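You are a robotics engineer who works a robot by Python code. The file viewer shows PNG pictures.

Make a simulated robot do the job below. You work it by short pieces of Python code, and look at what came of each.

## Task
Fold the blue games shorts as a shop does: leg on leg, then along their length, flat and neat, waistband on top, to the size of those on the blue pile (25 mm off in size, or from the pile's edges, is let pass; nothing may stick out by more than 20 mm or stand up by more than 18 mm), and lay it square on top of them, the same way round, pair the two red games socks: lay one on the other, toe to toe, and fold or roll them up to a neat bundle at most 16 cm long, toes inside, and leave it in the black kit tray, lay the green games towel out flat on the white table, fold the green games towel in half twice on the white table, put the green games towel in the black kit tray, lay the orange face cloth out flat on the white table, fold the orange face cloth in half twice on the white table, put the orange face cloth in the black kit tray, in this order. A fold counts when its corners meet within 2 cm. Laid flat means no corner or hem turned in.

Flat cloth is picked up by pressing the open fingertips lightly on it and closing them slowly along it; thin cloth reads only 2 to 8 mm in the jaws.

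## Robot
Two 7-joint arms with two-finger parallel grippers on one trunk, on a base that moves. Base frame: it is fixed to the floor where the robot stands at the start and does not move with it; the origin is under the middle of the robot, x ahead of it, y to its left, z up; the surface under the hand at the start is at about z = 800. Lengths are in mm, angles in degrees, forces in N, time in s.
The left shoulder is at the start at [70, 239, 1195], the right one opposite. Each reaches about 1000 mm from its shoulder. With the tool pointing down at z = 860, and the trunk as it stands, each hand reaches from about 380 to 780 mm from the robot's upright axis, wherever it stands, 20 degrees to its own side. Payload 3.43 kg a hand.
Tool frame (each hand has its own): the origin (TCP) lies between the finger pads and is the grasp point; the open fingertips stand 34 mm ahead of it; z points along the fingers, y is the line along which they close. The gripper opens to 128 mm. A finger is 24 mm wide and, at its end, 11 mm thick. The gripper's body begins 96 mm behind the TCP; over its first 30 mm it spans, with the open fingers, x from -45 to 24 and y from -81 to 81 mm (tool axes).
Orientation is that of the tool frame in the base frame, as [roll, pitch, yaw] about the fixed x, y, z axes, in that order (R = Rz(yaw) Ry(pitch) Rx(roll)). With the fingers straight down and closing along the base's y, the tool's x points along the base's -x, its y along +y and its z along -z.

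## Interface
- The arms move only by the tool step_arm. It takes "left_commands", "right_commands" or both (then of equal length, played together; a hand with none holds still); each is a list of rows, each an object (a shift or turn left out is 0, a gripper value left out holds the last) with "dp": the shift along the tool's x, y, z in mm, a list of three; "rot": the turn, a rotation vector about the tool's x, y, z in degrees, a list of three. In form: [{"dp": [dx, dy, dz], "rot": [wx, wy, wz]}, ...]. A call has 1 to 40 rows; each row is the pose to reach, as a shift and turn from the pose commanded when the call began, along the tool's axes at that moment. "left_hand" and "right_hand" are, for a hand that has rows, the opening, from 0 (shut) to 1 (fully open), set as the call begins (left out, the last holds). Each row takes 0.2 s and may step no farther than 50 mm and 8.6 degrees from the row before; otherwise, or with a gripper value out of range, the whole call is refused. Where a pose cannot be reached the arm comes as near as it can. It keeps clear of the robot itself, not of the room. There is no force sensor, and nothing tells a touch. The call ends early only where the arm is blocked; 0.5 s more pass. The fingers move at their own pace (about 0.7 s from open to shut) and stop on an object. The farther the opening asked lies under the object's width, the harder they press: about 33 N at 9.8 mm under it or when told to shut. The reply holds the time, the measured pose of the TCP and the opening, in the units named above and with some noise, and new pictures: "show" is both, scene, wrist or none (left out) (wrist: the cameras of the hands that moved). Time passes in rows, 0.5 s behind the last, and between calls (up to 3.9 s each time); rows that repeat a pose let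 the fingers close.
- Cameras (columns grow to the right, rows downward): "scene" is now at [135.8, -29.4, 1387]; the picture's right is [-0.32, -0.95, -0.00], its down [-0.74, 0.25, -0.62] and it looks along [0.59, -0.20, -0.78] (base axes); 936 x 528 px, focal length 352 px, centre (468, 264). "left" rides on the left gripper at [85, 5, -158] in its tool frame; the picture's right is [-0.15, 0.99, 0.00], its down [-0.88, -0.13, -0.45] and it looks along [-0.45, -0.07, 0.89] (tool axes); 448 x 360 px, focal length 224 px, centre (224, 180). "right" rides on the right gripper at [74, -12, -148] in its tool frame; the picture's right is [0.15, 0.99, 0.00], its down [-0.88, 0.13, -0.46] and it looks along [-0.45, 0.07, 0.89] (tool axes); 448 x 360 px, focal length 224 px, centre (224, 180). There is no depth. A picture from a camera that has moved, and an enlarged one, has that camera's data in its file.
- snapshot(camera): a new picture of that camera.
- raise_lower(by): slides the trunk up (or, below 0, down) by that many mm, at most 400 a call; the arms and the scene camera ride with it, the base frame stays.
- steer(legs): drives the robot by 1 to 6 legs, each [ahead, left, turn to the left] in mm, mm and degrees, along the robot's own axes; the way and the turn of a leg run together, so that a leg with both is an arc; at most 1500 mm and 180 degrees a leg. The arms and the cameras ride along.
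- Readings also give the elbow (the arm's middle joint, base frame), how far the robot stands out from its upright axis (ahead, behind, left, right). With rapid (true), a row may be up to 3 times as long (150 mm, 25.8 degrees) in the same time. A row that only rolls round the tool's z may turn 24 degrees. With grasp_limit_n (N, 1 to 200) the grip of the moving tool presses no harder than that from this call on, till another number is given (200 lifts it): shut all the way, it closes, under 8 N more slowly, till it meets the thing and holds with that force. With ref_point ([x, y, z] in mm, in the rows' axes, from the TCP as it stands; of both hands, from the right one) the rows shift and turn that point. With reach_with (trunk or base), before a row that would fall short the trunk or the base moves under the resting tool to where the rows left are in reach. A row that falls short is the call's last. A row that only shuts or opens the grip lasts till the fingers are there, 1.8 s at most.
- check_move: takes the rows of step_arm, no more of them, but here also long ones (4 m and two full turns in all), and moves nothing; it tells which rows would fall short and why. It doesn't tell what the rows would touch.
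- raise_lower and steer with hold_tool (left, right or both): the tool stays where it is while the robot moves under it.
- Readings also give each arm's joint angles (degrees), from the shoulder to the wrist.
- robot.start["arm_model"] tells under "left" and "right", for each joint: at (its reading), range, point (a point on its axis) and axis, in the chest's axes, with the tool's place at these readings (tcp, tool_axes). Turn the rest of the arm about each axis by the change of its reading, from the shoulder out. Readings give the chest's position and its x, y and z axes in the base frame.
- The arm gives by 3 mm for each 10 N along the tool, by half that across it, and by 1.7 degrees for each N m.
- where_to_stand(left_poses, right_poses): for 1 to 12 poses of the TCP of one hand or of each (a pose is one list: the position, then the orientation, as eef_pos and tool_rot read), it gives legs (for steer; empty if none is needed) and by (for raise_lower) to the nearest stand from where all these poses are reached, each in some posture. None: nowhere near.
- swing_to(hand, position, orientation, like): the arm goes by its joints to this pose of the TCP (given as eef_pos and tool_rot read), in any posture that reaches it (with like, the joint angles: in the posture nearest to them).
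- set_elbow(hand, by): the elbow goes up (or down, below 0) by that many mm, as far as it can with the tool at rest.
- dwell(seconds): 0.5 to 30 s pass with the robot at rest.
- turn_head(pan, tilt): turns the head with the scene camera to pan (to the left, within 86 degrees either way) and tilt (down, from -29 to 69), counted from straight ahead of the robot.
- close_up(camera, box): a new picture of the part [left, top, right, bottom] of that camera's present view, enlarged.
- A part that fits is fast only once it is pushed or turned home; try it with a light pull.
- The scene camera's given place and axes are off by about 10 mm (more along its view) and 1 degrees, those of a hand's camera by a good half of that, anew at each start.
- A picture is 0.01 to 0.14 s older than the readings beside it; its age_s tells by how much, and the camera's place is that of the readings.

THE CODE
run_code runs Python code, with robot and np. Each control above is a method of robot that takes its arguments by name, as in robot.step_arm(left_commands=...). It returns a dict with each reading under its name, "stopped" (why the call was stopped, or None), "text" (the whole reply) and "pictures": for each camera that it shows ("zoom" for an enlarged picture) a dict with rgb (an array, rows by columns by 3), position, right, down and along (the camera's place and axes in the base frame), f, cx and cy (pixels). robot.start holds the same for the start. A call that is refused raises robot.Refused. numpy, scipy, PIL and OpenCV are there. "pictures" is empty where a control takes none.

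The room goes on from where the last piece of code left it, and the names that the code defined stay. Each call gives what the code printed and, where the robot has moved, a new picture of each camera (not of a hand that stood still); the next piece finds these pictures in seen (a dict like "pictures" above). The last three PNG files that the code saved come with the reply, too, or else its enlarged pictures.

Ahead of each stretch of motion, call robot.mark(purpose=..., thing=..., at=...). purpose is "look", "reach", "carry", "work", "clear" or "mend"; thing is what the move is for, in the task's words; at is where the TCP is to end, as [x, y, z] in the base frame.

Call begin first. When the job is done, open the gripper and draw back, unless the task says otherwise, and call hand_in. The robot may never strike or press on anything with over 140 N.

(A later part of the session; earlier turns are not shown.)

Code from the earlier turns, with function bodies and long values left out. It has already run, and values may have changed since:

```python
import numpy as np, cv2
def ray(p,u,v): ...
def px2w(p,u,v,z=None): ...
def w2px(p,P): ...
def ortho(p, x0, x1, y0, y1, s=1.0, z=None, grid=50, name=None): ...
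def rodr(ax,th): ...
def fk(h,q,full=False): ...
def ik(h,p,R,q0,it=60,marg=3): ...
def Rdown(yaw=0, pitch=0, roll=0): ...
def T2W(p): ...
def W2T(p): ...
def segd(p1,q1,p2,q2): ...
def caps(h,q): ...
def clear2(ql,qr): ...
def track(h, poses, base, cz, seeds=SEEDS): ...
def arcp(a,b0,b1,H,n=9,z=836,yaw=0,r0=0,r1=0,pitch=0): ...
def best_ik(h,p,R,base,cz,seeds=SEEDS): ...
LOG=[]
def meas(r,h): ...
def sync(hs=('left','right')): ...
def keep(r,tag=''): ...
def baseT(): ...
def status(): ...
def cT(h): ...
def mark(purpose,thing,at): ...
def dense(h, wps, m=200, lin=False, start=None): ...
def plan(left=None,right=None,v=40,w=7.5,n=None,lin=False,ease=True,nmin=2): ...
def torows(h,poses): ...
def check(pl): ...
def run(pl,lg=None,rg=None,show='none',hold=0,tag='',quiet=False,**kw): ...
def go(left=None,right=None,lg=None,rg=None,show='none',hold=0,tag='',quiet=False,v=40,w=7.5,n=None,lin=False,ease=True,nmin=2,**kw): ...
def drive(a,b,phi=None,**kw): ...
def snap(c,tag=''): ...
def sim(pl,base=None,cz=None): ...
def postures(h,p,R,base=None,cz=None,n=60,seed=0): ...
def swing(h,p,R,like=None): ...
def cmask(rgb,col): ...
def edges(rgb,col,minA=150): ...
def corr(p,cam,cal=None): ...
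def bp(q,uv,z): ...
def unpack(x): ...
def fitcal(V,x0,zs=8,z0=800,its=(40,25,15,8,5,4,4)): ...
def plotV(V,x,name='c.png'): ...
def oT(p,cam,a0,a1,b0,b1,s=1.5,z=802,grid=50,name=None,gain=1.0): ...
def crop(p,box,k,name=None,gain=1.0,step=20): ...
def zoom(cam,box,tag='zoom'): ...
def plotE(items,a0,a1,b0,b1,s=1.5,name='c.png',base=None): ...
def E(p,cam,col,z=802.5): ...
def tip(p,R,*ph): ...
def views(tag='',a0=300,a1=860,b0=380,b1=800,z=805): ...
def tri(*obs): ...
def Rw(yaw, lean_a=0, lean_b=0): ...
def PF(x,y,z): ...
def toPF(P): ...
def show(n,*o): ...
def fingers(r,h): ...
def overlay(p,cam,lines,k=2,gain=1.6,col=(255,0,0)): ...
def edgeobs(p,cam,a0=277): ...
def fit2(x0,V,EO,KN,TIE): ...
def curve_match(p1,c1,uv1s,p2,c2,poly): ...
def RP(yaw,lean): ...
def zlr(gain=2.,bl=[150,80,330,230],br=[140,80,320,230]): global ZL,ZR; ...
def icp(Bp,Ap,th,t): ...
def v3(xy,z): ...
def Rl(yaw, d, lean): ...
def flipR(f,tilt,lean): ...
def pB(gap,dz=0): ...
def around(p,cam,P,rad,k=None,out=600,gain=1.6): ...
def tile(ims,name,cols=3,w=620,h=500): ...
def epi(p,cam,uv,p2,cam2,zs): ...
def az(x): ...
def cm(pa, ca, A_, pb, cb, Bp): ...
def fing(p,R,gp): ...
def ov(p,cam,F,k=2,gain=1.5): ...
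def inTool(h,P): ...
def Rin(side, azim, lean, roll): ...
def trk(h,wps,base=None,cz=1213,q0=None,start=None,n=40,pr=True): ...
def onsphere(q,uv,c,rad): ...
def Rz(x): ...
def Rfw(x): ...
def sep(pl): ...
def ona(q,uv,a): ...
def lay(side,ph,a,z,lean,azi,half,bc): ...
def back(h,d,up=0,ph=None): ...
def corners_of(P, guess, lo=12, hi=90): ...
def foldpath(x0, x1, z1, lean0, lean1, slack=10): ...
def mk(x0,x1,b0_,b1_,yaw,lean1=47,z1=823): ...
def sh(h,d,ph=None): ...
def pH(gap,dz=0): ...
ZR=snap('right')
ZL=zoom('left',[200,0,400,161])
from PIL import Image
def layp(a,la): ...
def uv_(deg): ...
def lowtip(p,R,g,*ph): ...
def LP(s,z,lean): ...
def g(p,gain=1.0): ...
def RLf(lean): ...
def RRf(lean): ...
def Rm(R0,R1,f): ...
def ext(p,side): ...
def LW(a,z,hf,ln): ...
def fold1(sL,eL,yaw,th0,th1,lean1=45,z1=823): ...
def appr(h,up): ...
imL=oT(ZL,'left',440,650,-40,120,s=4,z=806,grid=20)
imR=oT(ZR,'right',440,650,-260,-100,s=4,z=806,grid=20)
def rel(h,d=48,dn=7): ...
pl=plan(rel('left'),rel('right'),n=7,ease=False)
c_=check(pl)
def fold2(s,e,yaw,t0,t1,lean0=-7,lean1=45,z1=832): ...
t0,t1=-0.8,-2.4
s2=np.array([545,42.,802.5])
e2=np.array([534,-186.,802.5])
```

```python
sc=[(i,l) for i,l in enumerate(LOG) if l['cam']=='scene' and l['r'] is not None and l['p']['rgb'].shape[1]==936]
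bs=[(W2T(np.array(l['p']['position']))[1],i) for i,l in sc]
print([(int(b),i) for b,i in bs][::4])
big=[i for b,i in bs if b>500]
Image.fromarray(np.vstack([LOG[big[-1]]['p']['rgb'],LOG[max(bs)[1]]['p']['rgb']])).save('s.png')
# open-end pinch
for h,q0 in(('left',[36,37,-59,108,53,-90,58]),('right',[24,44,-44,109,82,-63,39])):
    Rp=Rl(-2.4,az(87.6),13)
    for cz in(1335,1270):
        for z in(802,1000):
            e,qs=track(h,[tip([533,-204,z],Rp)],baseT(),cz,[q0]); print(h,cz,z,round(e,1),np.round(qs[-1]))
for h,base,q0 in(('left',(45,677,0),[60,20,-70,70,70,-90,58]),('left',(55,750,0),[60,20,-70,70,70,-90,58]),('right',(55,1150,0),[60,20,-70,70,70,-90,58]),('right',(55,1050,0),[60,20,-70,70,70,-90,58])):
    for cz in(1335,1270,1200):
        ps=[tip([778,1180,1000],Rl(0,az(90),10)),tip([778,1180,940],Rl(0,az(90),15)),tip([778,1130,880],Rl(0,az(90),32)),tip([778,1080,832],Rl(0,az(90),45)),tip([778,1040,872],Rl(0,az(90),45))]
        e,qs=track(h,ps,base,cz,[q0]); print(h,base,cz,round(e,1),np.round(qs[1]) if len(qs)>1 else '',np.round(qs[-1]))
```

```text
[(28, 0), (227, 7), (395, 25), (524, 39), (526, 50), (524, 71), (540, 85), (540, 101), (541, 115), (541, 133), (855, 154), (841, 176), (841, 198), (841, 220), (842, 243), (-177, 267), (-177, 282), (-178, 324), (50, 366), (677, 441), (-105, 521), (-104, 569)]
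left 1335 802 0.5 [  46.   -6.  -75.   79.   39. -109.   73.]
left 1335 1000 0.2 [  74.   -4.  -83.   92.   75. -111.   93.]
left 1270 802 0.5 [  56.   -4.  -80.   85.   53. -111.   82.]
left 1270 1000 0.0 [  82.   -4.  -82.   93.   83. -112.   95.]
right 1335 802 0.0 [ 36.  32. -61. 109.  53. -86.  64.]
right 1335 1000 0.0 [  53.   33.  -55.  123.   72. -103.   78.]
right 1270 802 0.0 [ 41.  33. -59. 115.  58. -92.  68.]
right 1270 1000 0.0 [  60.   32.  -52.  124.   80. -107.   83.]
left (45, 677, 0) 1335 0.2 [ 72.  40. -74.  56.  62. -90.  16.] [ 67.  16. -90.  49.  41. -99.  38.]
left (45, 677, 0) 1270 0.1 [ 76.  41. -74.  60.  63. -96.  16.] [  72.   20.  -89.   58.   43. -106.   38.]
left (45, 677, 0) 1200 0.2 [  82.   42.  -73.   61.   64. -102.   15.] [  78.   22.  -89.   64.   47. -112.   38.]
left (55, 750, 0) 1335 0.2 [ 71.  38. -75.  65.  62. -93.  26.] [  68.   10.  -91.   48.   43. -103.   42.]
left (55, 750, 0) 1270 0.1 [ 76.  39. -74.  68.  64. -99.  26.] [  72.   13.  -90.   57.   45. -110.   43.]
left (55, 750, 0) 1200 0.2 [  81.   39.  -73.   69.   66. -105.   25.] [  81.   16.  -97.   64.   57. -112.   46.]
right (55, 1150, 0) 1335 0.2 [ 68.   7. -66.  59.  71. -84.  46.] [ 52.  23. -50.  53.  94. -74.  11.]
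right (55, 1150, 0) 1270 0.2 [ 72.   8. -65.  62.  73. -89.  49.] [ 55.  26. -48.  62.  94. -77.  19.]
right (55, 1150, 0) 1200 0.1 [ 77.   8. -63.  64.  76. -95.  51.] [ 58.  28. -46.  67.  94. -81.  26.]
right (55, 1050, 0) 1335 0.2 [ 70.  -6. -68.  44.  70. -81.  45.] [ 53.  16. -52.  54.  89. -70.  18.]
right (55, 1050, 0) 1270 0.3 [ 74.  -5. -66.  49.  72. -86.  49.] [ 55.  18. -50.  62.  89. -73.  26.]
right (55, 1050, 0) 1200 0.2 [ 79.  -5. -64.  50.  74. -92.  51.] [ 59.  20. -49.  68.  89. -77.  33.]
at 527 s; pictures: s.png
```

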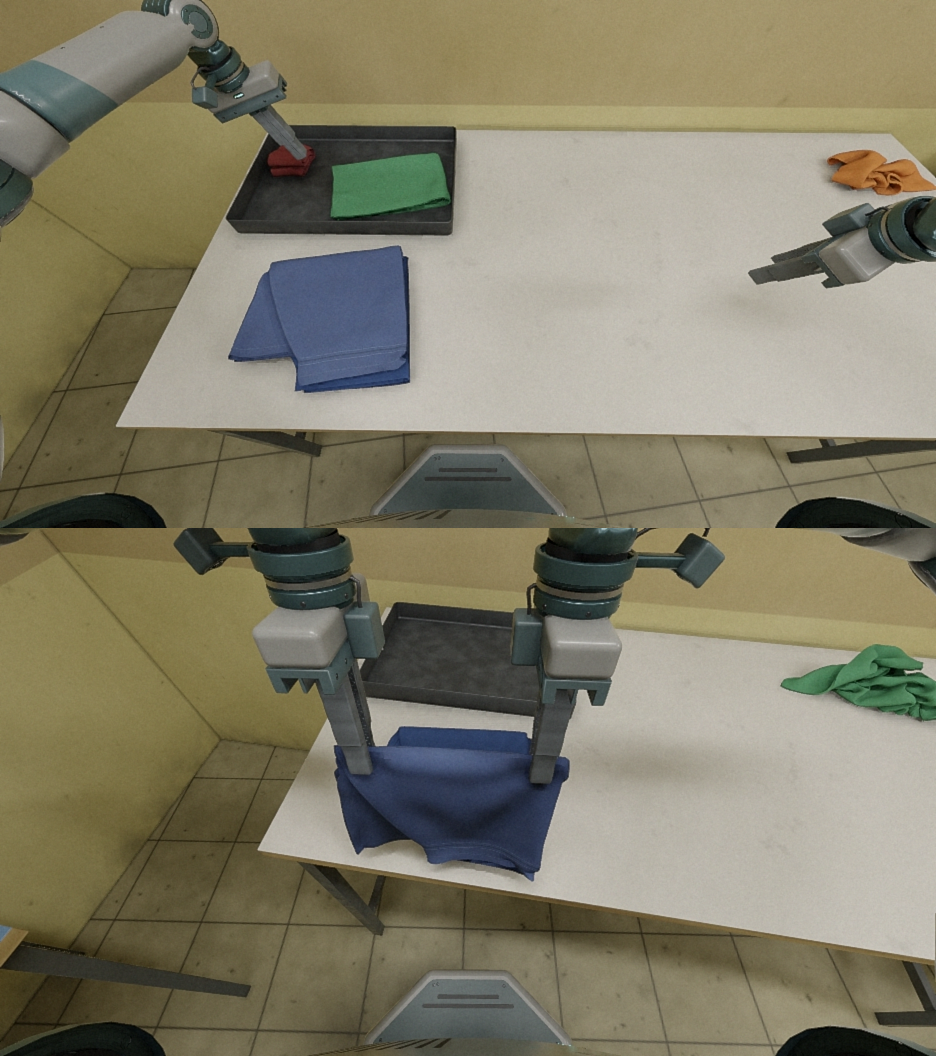

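```python
R2p=Rl(t0,az(90+t0),-7)
up2=tip([545.5,63,868],R2p)
pR,RR_=cT('right'); pL,RL_=cT('left')
parkL=(np.array([505,305,955.]),Rl(-35,az(0),8))
wr=[(pR+0.3*(up2[0]-pR)+[6,0,14],Rm(RR_,R2p,0.3),0.33),(pR+0.7*(up2[0]-pR)+[4,0,14],Rm(RR_,R2p,0.72),0.68),up2+(1.0,)]
wl=[(pL+0.42*(parkL[0]-pL)+[6,0,0],Rm(RL_,parkL[1],0.33),0.33),parkL+(1.0,)]
pl=plan(wl,wr)
print(len(pl['left']),sep(pl)); c_=check(pl); sim(pl)
print([round(float(p[2]+34*R[2,2]-34*abs(R[2,1]))) for p,R in pl['right']])
```

```text
18 [214, 224, 236, 245, 253, 259, 262, 263, 262, 261, 259, 258, 257, 256, 254, 253, 251, 250]
every row is in reach
left ik err 7.3 q end [ 67.  76. -90. 125.  66. -71.  19.]
right ik err 0.4 q end [  55.  -12.  -76.   75.   50. -106.   79.]
clear [56.7 34.7]
[842, 845, 849, 853, 857, 859, 861, 863, 865, 867, 869, 870, 870, 869, 868, 866, 864, 864]
at 527 s; pictures: scene
```

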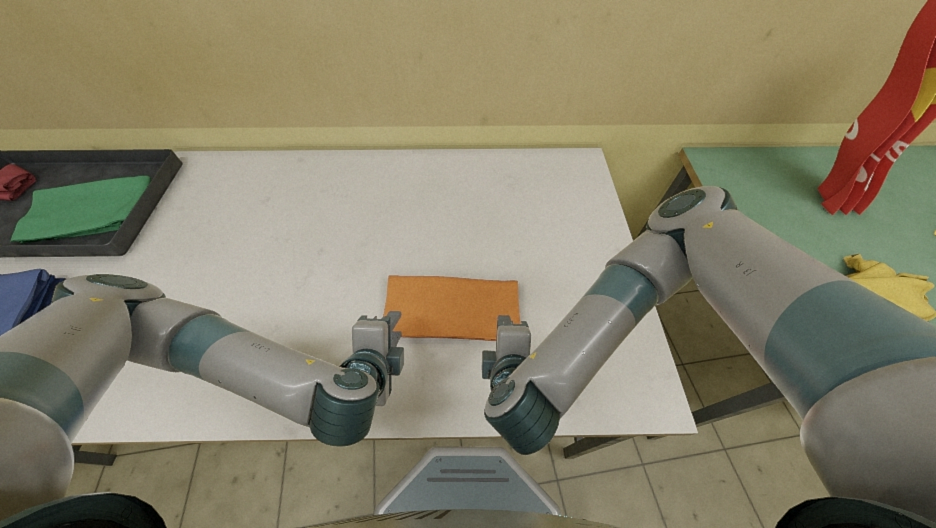

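```python
mark('reach','orange face cloth, left end',up2[0])
run(pl,lg=50,rg=46)
PR=snap('right'); PL=snap('left'); S=snap('scene')
ZR=zoom('right',[110,60,370,270])
oT(ZR,'right',450,650,-40,140,s=4.5,z=807,grid=20,name='o.png')
crop(ZR,(0,0,448,360),3,'z.png',gain=1.2,step=40)
```

```text
left T [506.2 304.5 955.7] err [ 1.2 -0.5  0.7] rot err 0.4 gap 50.0 q [ 66.  76. -88. 126.  66. -71.  19.] elbow [ 248.5  541.7 1283. ]
right T [544.5  67.2 904.1] err [-1.   0.1  2.4] rot err 0.4 gap 45.9 q [ 66. -10. -92.  78.  66. -94.  88.] elbow [ 497.2 -242.1 1168. ]
t 532.5 base [  48.4 -103.7   -0.7] chest z 1335.3 stopped None
at 533 s; pictures: scene, right, left, o.png, z.png
```

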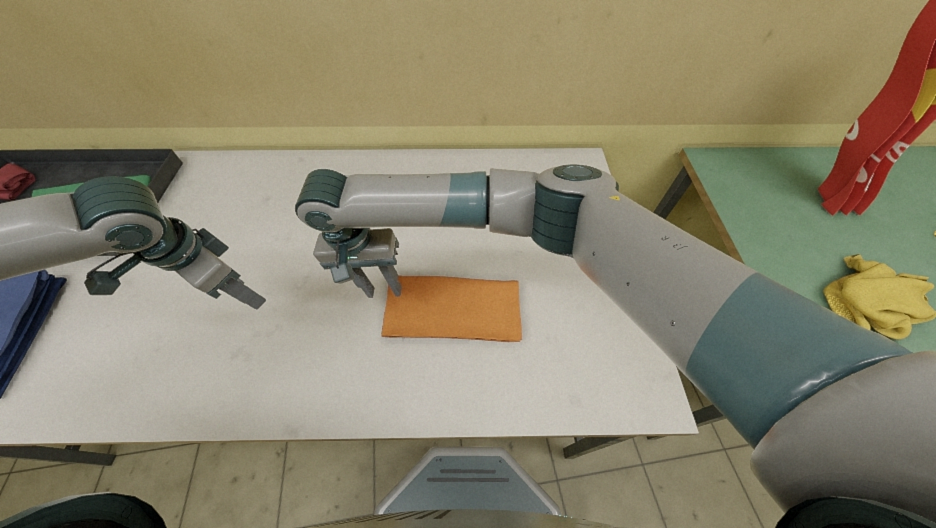

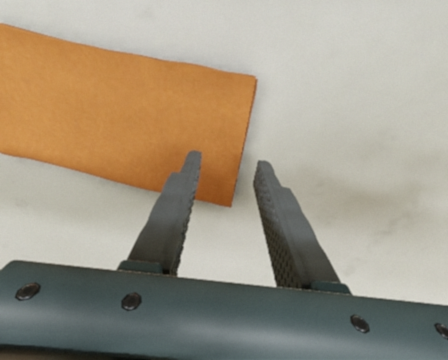

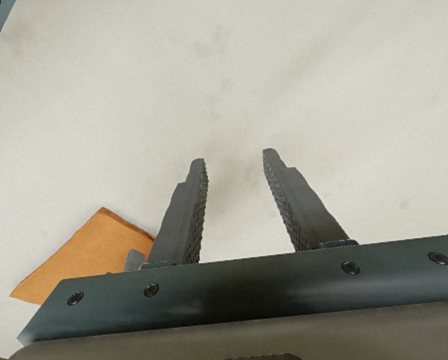

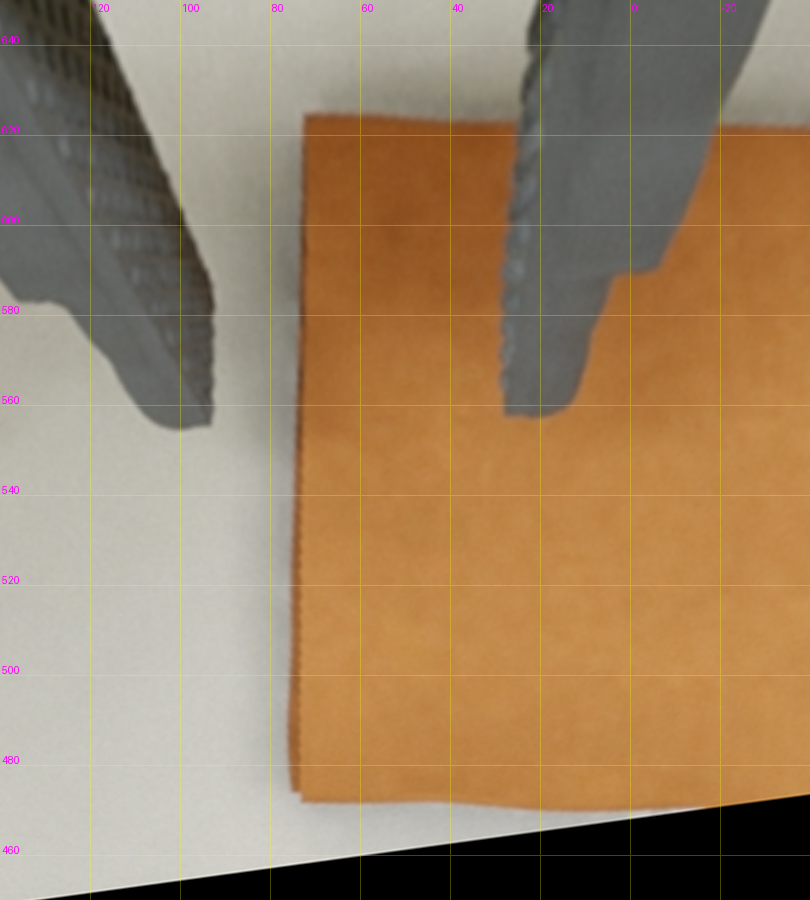

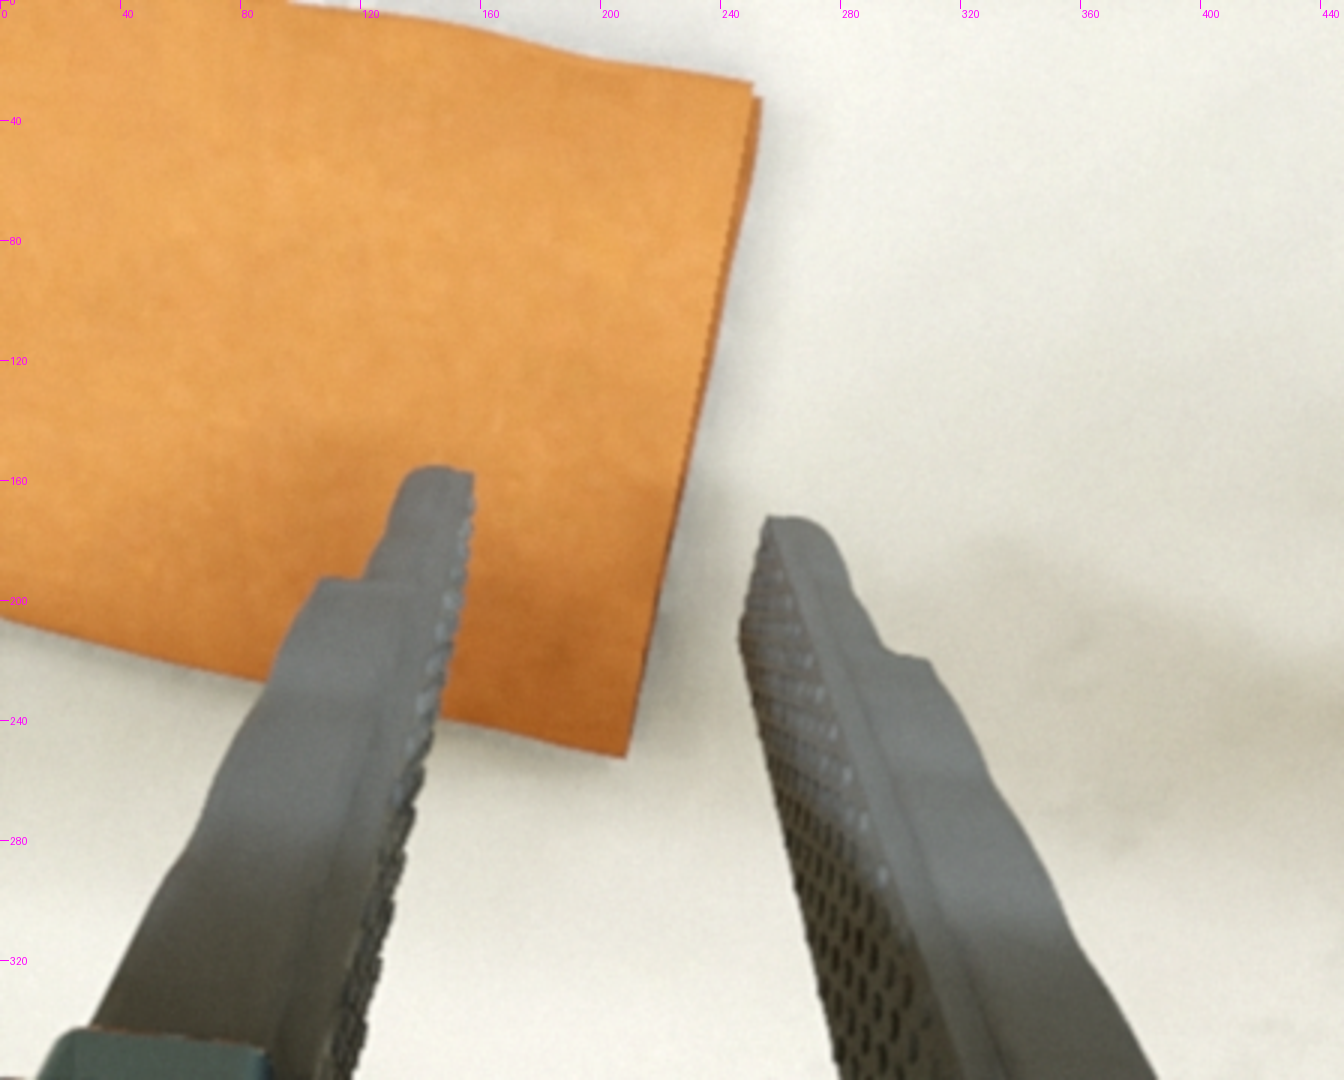

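```python
d2=tip([547.5,61,801.3],R2p)
mark('reach','orange face cloth, left end',d2[0])
go(None,[d2],v=20,hold=1)
ZR=zoom('right',[140,80,320,230]); A=crop(ZR,(0,0,448,360),2,gain=1.2,step=40)
Image.fromarray(A).save('z.png')
```

```text
left T [506.  304.6 955.6] err [ 1.  -0.4  0.6] rot err 0.4 gap 50.0 q [ 66.  76. -88. 126.  66. -71.  19.] elbow [ 248.5  541.7 1283. ]
right T [547.   65.4 838.6] err [-0.6  0.3  3.6] rot err 0.4 gap 45.9 q [ 62. -11. -95.  71.  63. -88.  85.] elbow [ 480.4 -236.4 1138. ]
t 534.0 base [  48.4 -103.7   -0.7] chest z 1335.9 stopped None
at 534 s; pictures: scene, right, z.png
```

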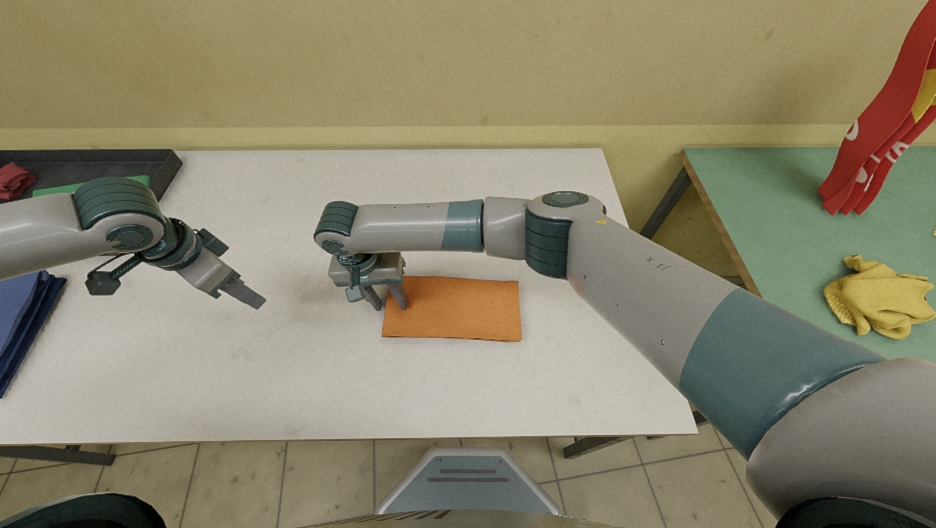

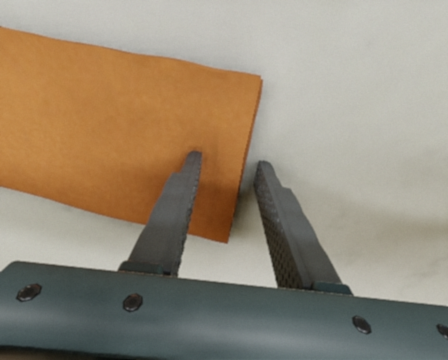

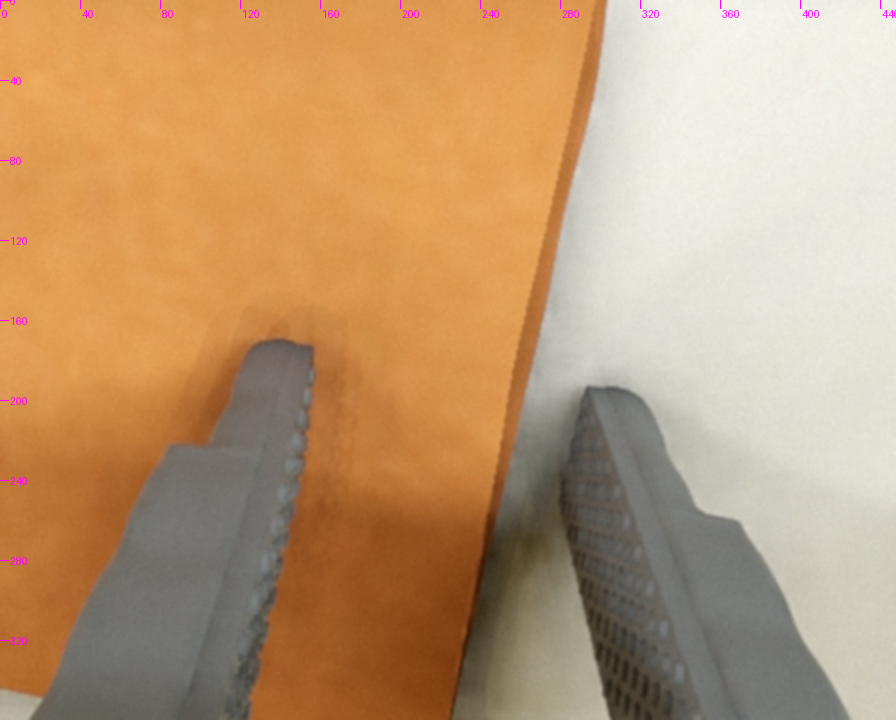

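```python
u2=np.r_[az(90+t0),0]
p,R=cT('right')
ps=[(p-u2*(20*k/10)+[0,0,-1.3*min(1,k/1.5)+ (0.8*max(0,k-6)/4)],R) for k in range(1,11)]
mark('work','orange face cloth, left end',ps[-1][0])
run({'right':ps},rg=0,grasp_limit_n=7)
ZR=zoom('right',[130,60,350,260]); A=crop(ZR,(0,0,ZR['rgb'].shape[1],ZR['rgb'].shape[0]),2,gain=1.2,step=40)
ZS=zoom('scene',[350,255,470,350]); ZL=zoom('left',[0,190,170,330])
Image.fromarray(A).save('z.png'); Image.fromarray(ZS['rgb']).save('zs.png'); Image.fromarray(ZL['rgb']).resize((896,int(896*ZL['rgb'].shape[0]/ZL['rgb'].shape[1]))).save('zl.png')
```

```text
left T [506.  304.7 955.5] err [ 1.  -0.3  0.5] rot err 0.4 gap 50.0 q [ 66.  76. -88. 126.  66. -71.  19.] elbow [ 248.5  541.7 1283. ]
right T [546.2  47.  839. ] err [-1.1  1.9  4.5] rot err 0.6 gap 13.8 q [ 62.  -8. -95.  74.  62. -89.  85.] elbow [ 484.5 -255.4 1136. ]
t 536.4 base [  48.4 -103.7   -0.7] chest z 1335.8 stopped None
at 536 s; pictures: scene, right, z.png, zs.png, zl.png
```

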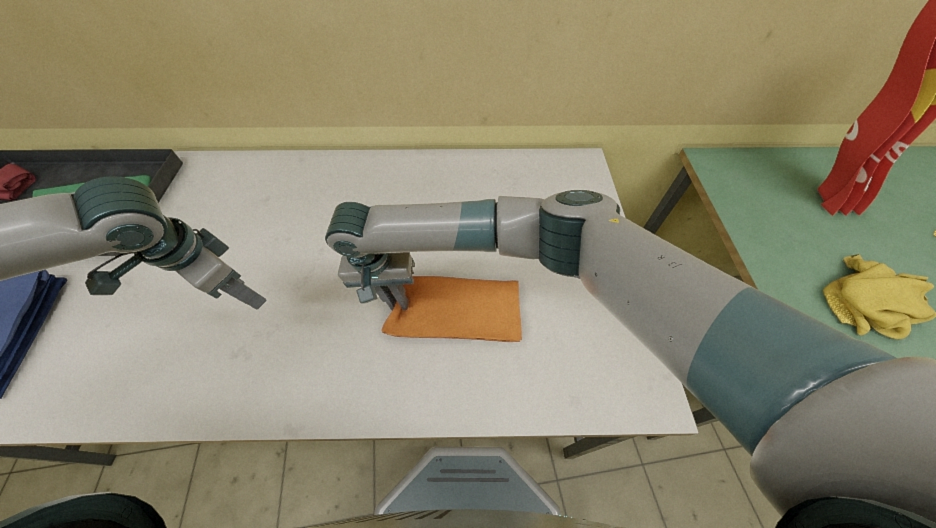

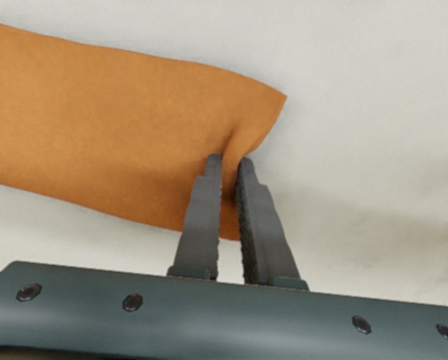

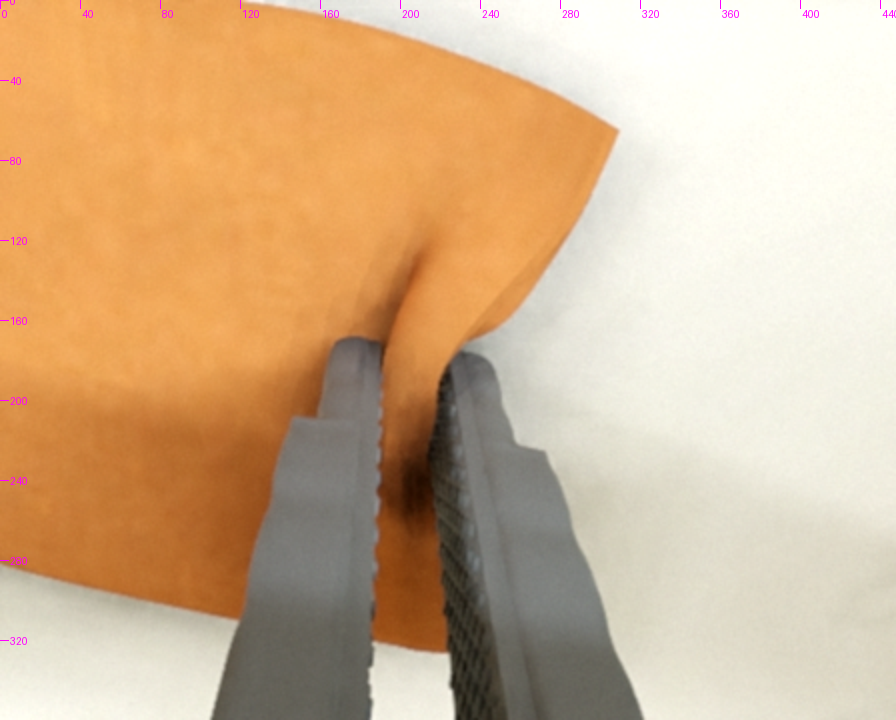

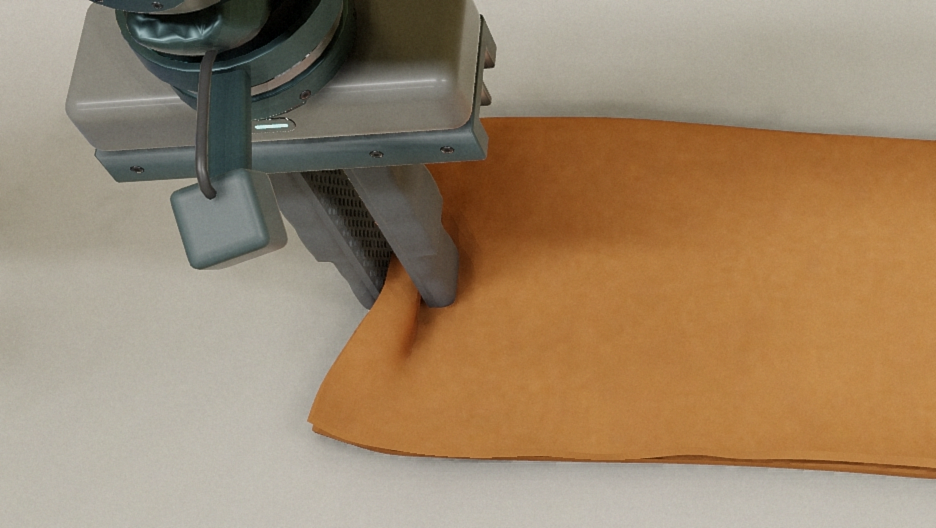

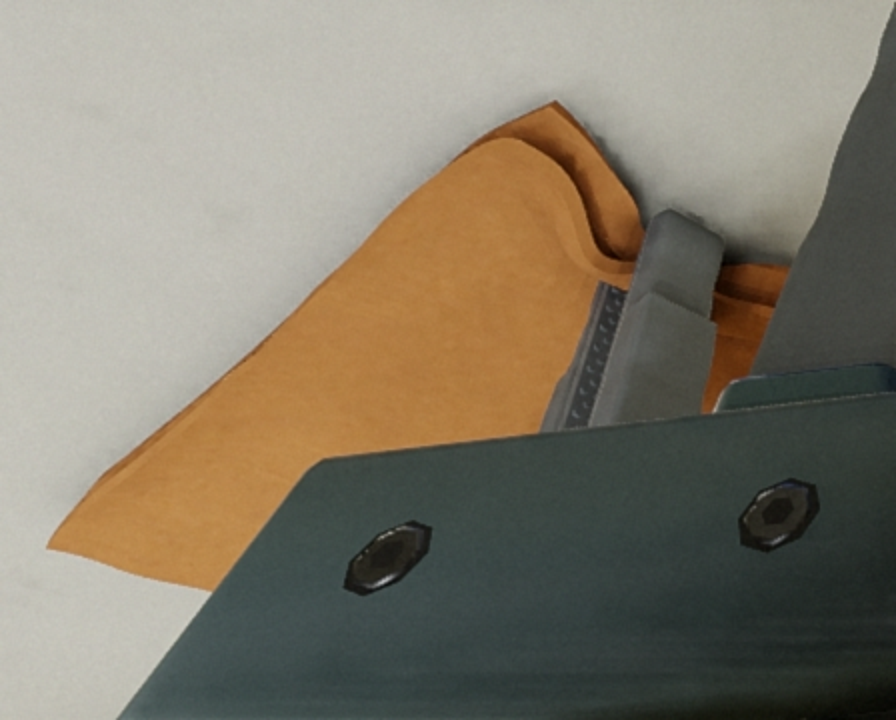

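```python
q=corr(ZL,'left'); k=896/ZL['rgb'].shape[1]
for nm,P in(('NL',[472,75,803]),('FL',[622,73,808]),('NR',[461,-215,803]),('FR',[604,-221,808]),('tip',[547,54,802])):
    print(nm,np.round(w2px(q,np.array([P],float))*k))
print(q['position'])
ZL2=zoom('left',[70,195,160,267]); Image.fromarray(ZL2['rgb']).resize((1344,1080),Image.BICUBIC).save('zl.png')
```

```text
NL [[520.  91.]]
FL [[896. 319.]]
NR [[ 72. 516.]]
FR [[421. 651.]]
tip [[690. 238.]]
[ 421.4  352.  1095.3]
at 536 s; pictures: zl.png
```

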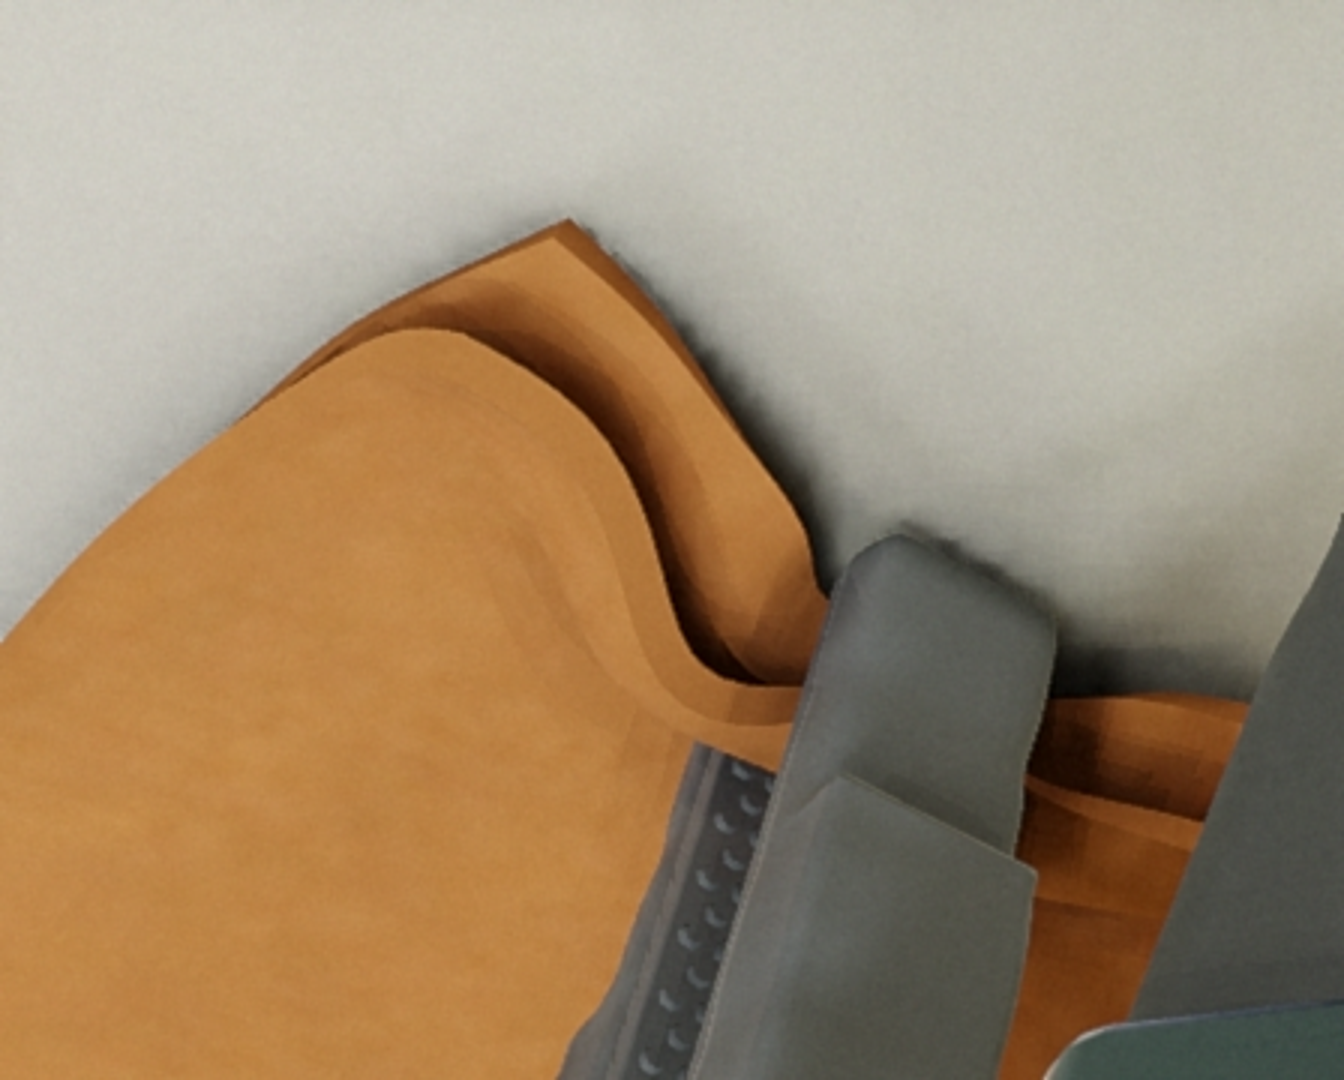

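```python
s2=np.array([547.2,41.,802.5]); e2=np.array([535,-186.,802.5])
F2=fold2(s2,e2,0,t0,t1,z1=832)
pl=plan(None,F2,v=24)
print(len(pl['right'])); c_=check(pl)
if 'every row' in c_['text']:
    mark('work','orange face cloth, second fold',F2[-1][0])
    run(pl,rg=0,grasp_limit_n=13)
    ZR=zoom('right',[110,50,370,270]); A=crop(ZR,(0,0,ZR['rgb'].shape[1],ZR['rgb'].shape[0]),2,'z.png',gain=1.2,step=40)
    ZS=zoom('scene',[420,255,580,355]); Image.fromarray(ZS['rgb']).save('zs.png')
```

```text
24
every row is in reach
left T [506.1 304.  955.7] err [ 1.1 -1.   0.7] rot err 0.4 gap 50.0 q [ 66.  76. -88. 126.  66. -71.  19.] elbow [ 247.2  542.2 1283. ]
right T [ 534.5 -210.1  857.4] err [ 0.5 -0.1  1.4] rot err 0.4 gap 13.2 q [ 42.  47. -75. 106.  86. -42.  43.] elbow [ 329.2 -640.4 1110. ]
t 541.5 base [  48.4 -103.7   -0.7] chest z 1335.1 stopped None
at 541 s; pictures: scene, right, z.png, zs.png
```

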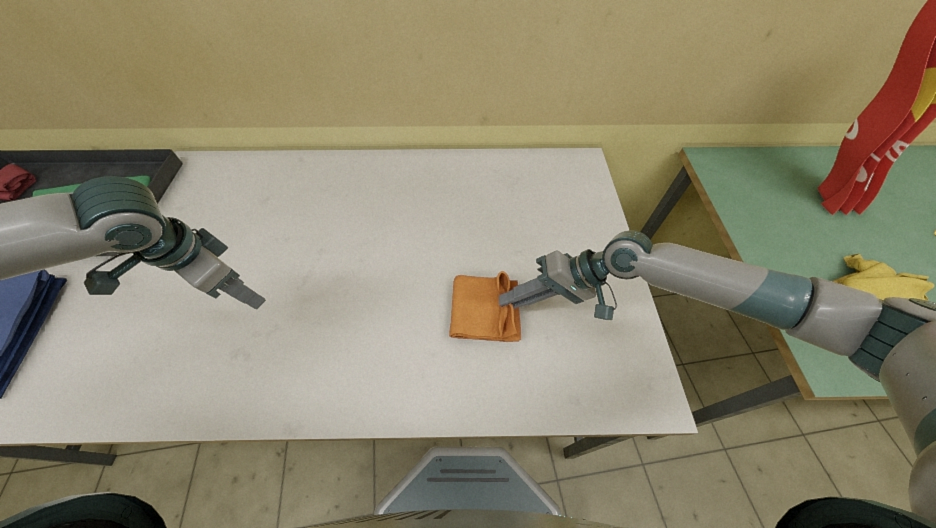

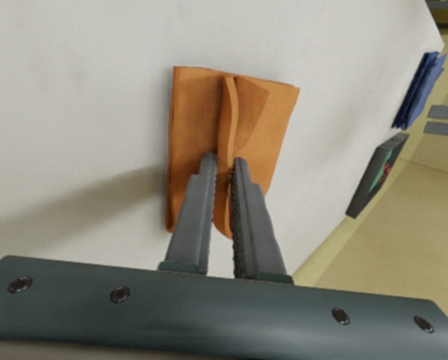

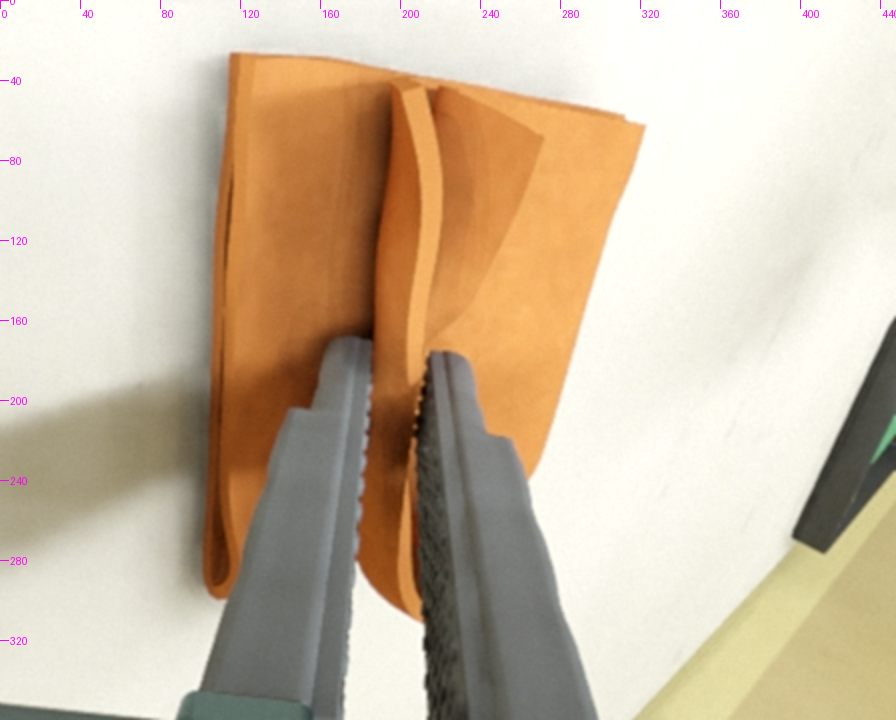

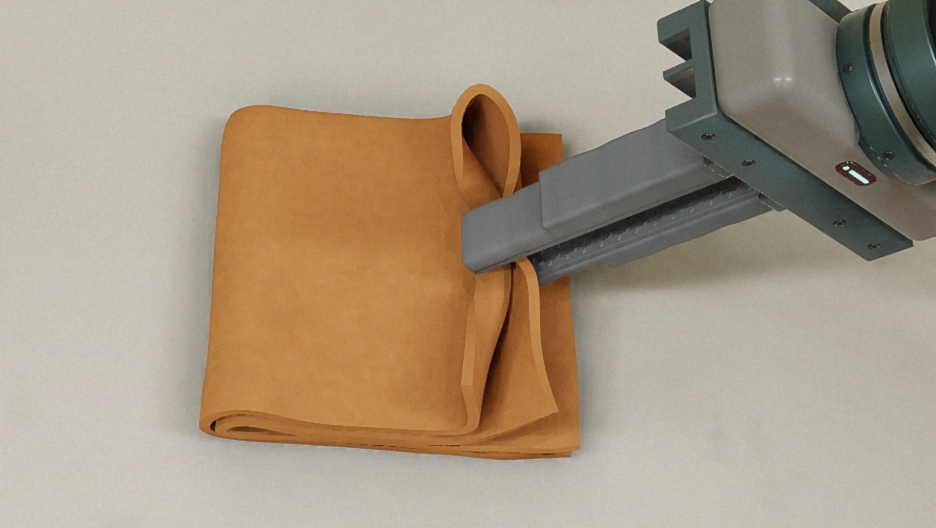

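```python
qs_=corr(ZS,'scene')
for nm,uv,z in(('hinge near',(200,425),810),('hinge mid',(213,270),813),('hinge far',(222,135),815),('L1 corner',(570,457),801),('L2 corner',(580,448),806),('far right',(562,134),812),('L3 corner',(557,411),820),('L4 bend',(475,432),816)):
    print(nm,bp(qs_,uv,z).round(1))
print(tri((ZS,'scene',(557,411)),(ZR,'right',(197,41))))
print(tri((ZS,'scene',(580,448)),(ZR,'right',(118,27))))
print(tri((ZS,'scene',(463,386)),(ZR,'right',(271,68))))
print(tri((ZS,'scene',(200,428)),(ZR,'right',(322,63))))
oT(ZS,'scene',440,650,-250,-40,s=4.5,z=812,grid=20,name='o.png')
```

```text
hinge near [473.1 -68.8 810. ]
hinge mid [539.7 -72.9 813. ]
hinge far [603.6 -75.8 815. ]
L1 corner [ 462.3 -215.7  801. ]
L2 corner [ 464.  -219.2  806. ]
far right [ 604.9 -223.4  812. ]
L3 corner [ 473.9 -209.3  820. ]
L4 bend [ 467. -177.  816.]
(array([ 462.8, -206.2,  842.5]), np.float64(1.7890606305801007))
(array([ 461.9, -219.2,  808.5]), np.float64(1.1739132868577427))
(array([ 469.8, -169.8,  852.9]), np.float64(0.7610476785232747))
(array([469.1, -69.2, 822.9]), np.float64(2.2792079194034955))
at 541 s; pictures: o.png
```

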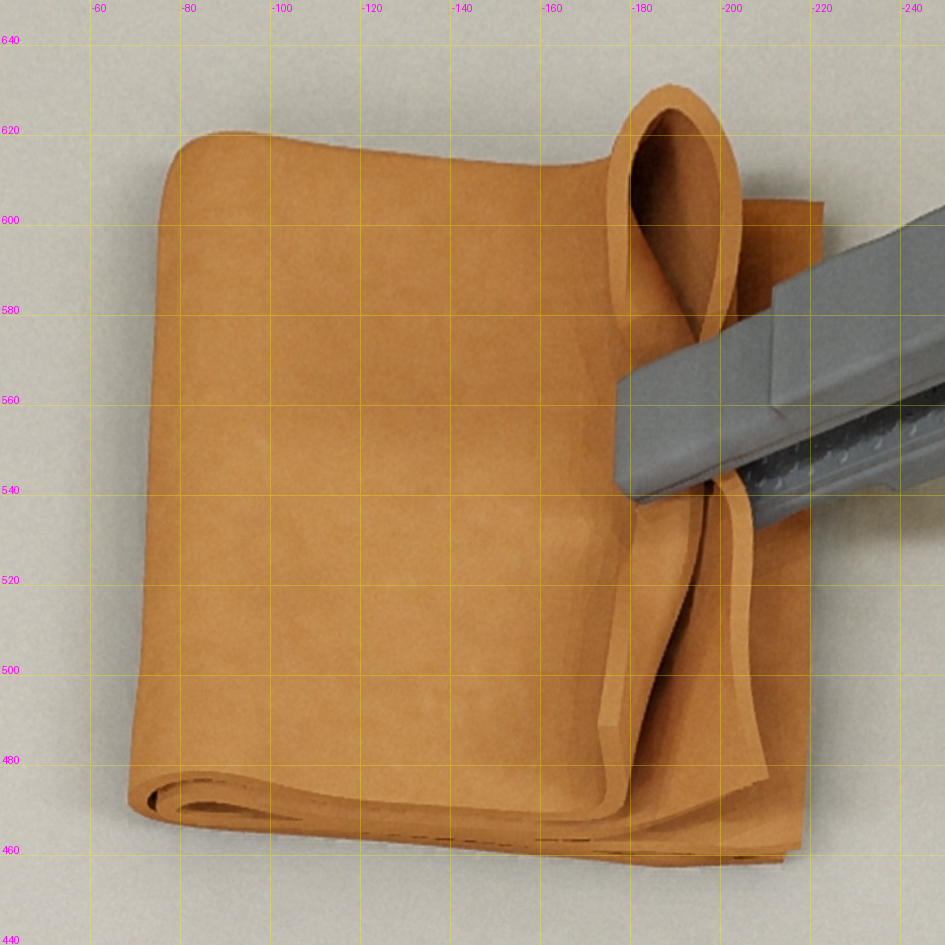

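```python
pl=plan(None,rel('right',d=62,dn=6),n=8,ease=False)
c_=check(pl)
if 'every row' in c_['text']:
    mark('clear','orange face cloth',pl['right'][-1][0])
    run(pl,rg=36)
    ZR=zoom('right',[110,50,370,270]); A=crop(ZR,(0,0,ZR['rgb'].shape[1],ZR['rgb'].shape[0]),2,'z.png',gain=1.2,step=40)
    ZS=zoom('scene',[420,255,580,355]); Image.fromarray(ZS['rgb']).save('zs.png')
    oT(ZS,'scene',440,650,-250,-40,s=4.5,z=812,grid=20,name='o.png')
```

```text
every row is in reach
left T [505.9 304.  955.8] err [ 0.9 -1.   0.8] rot err 0.3 gap 50.0 q [ 66.  76. -88. 126.  66. -71.  19.] elbow [ 247.6  541.3 1283. ]
right T [ 532.5 -247.5  908.3] err [ 0.  -0.7  1.3] rot err 0.3 gap 36.2 q [ 46.  54. -74. 112.  91. -45.  43.] elbow [ 316.6 -673.4 1147. ]
t 543.5 base [  48.4 -103.7   -0.7] chest z 1335.6 stopped None
at 544 s; pictures: scene, right, z.png, zs.png, o.png
```

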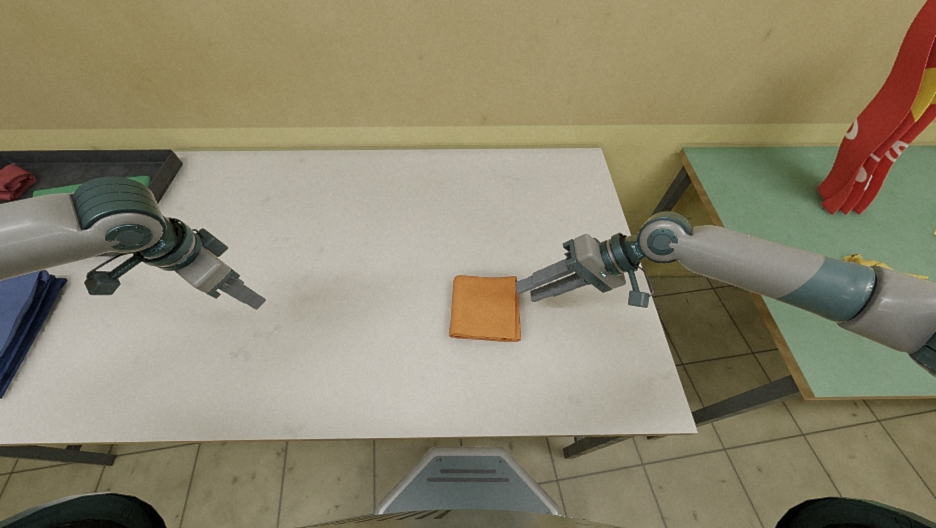

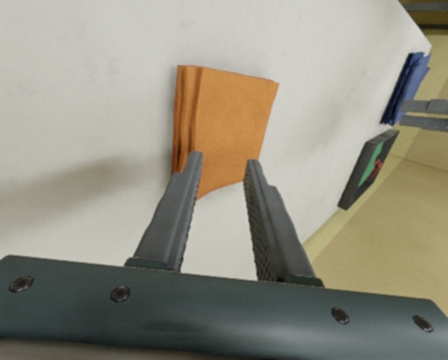

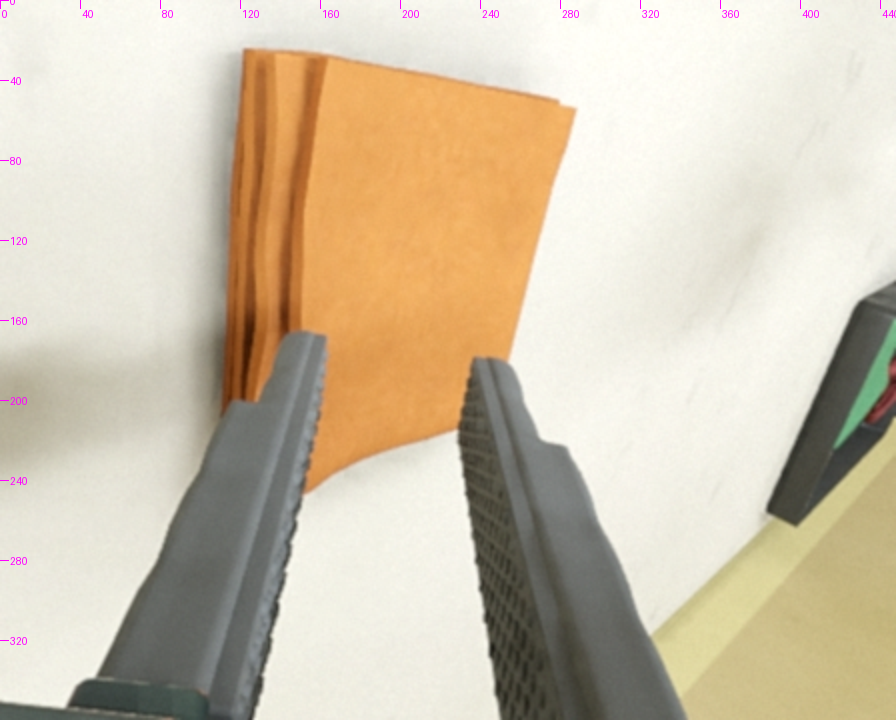

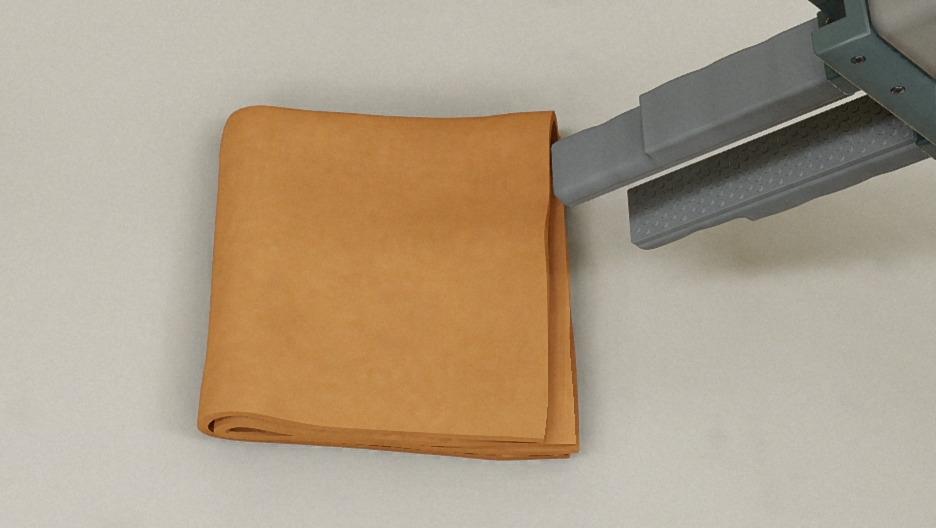

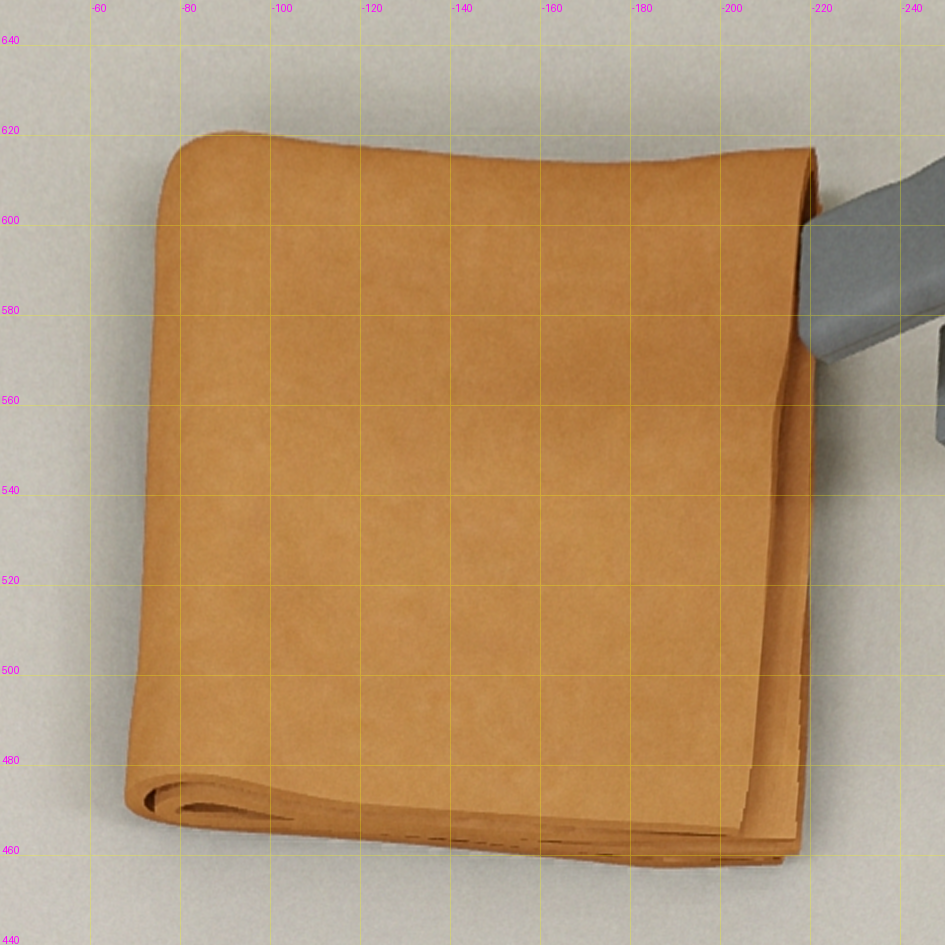

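```python
ZR=zoom('right',[165,50,225,98]); crop(ZR,(0,0,ZR['rgb'].shape[1],ZR['rgb'].shape[0]),3,'z.png',gain=1.2,step=20)
ZS=zoom('scene',[495,320,540,346]); crop(ZS,(0,0,ZS['rgb'].shape[1],ZS['rgb'].shape[0]),1,'zs.png',gain=1.3,step=40)
ZL=zoom('left',[0,200,150,320]); crop(ZL,(0,0,ZL['rgb'].shape[1],ZL['rgb'].shape[0]),2,'zl.png',gain=1.2,step=40)
```

```text
at 544 s; pictures: z.png, zs.png, zl.png
```

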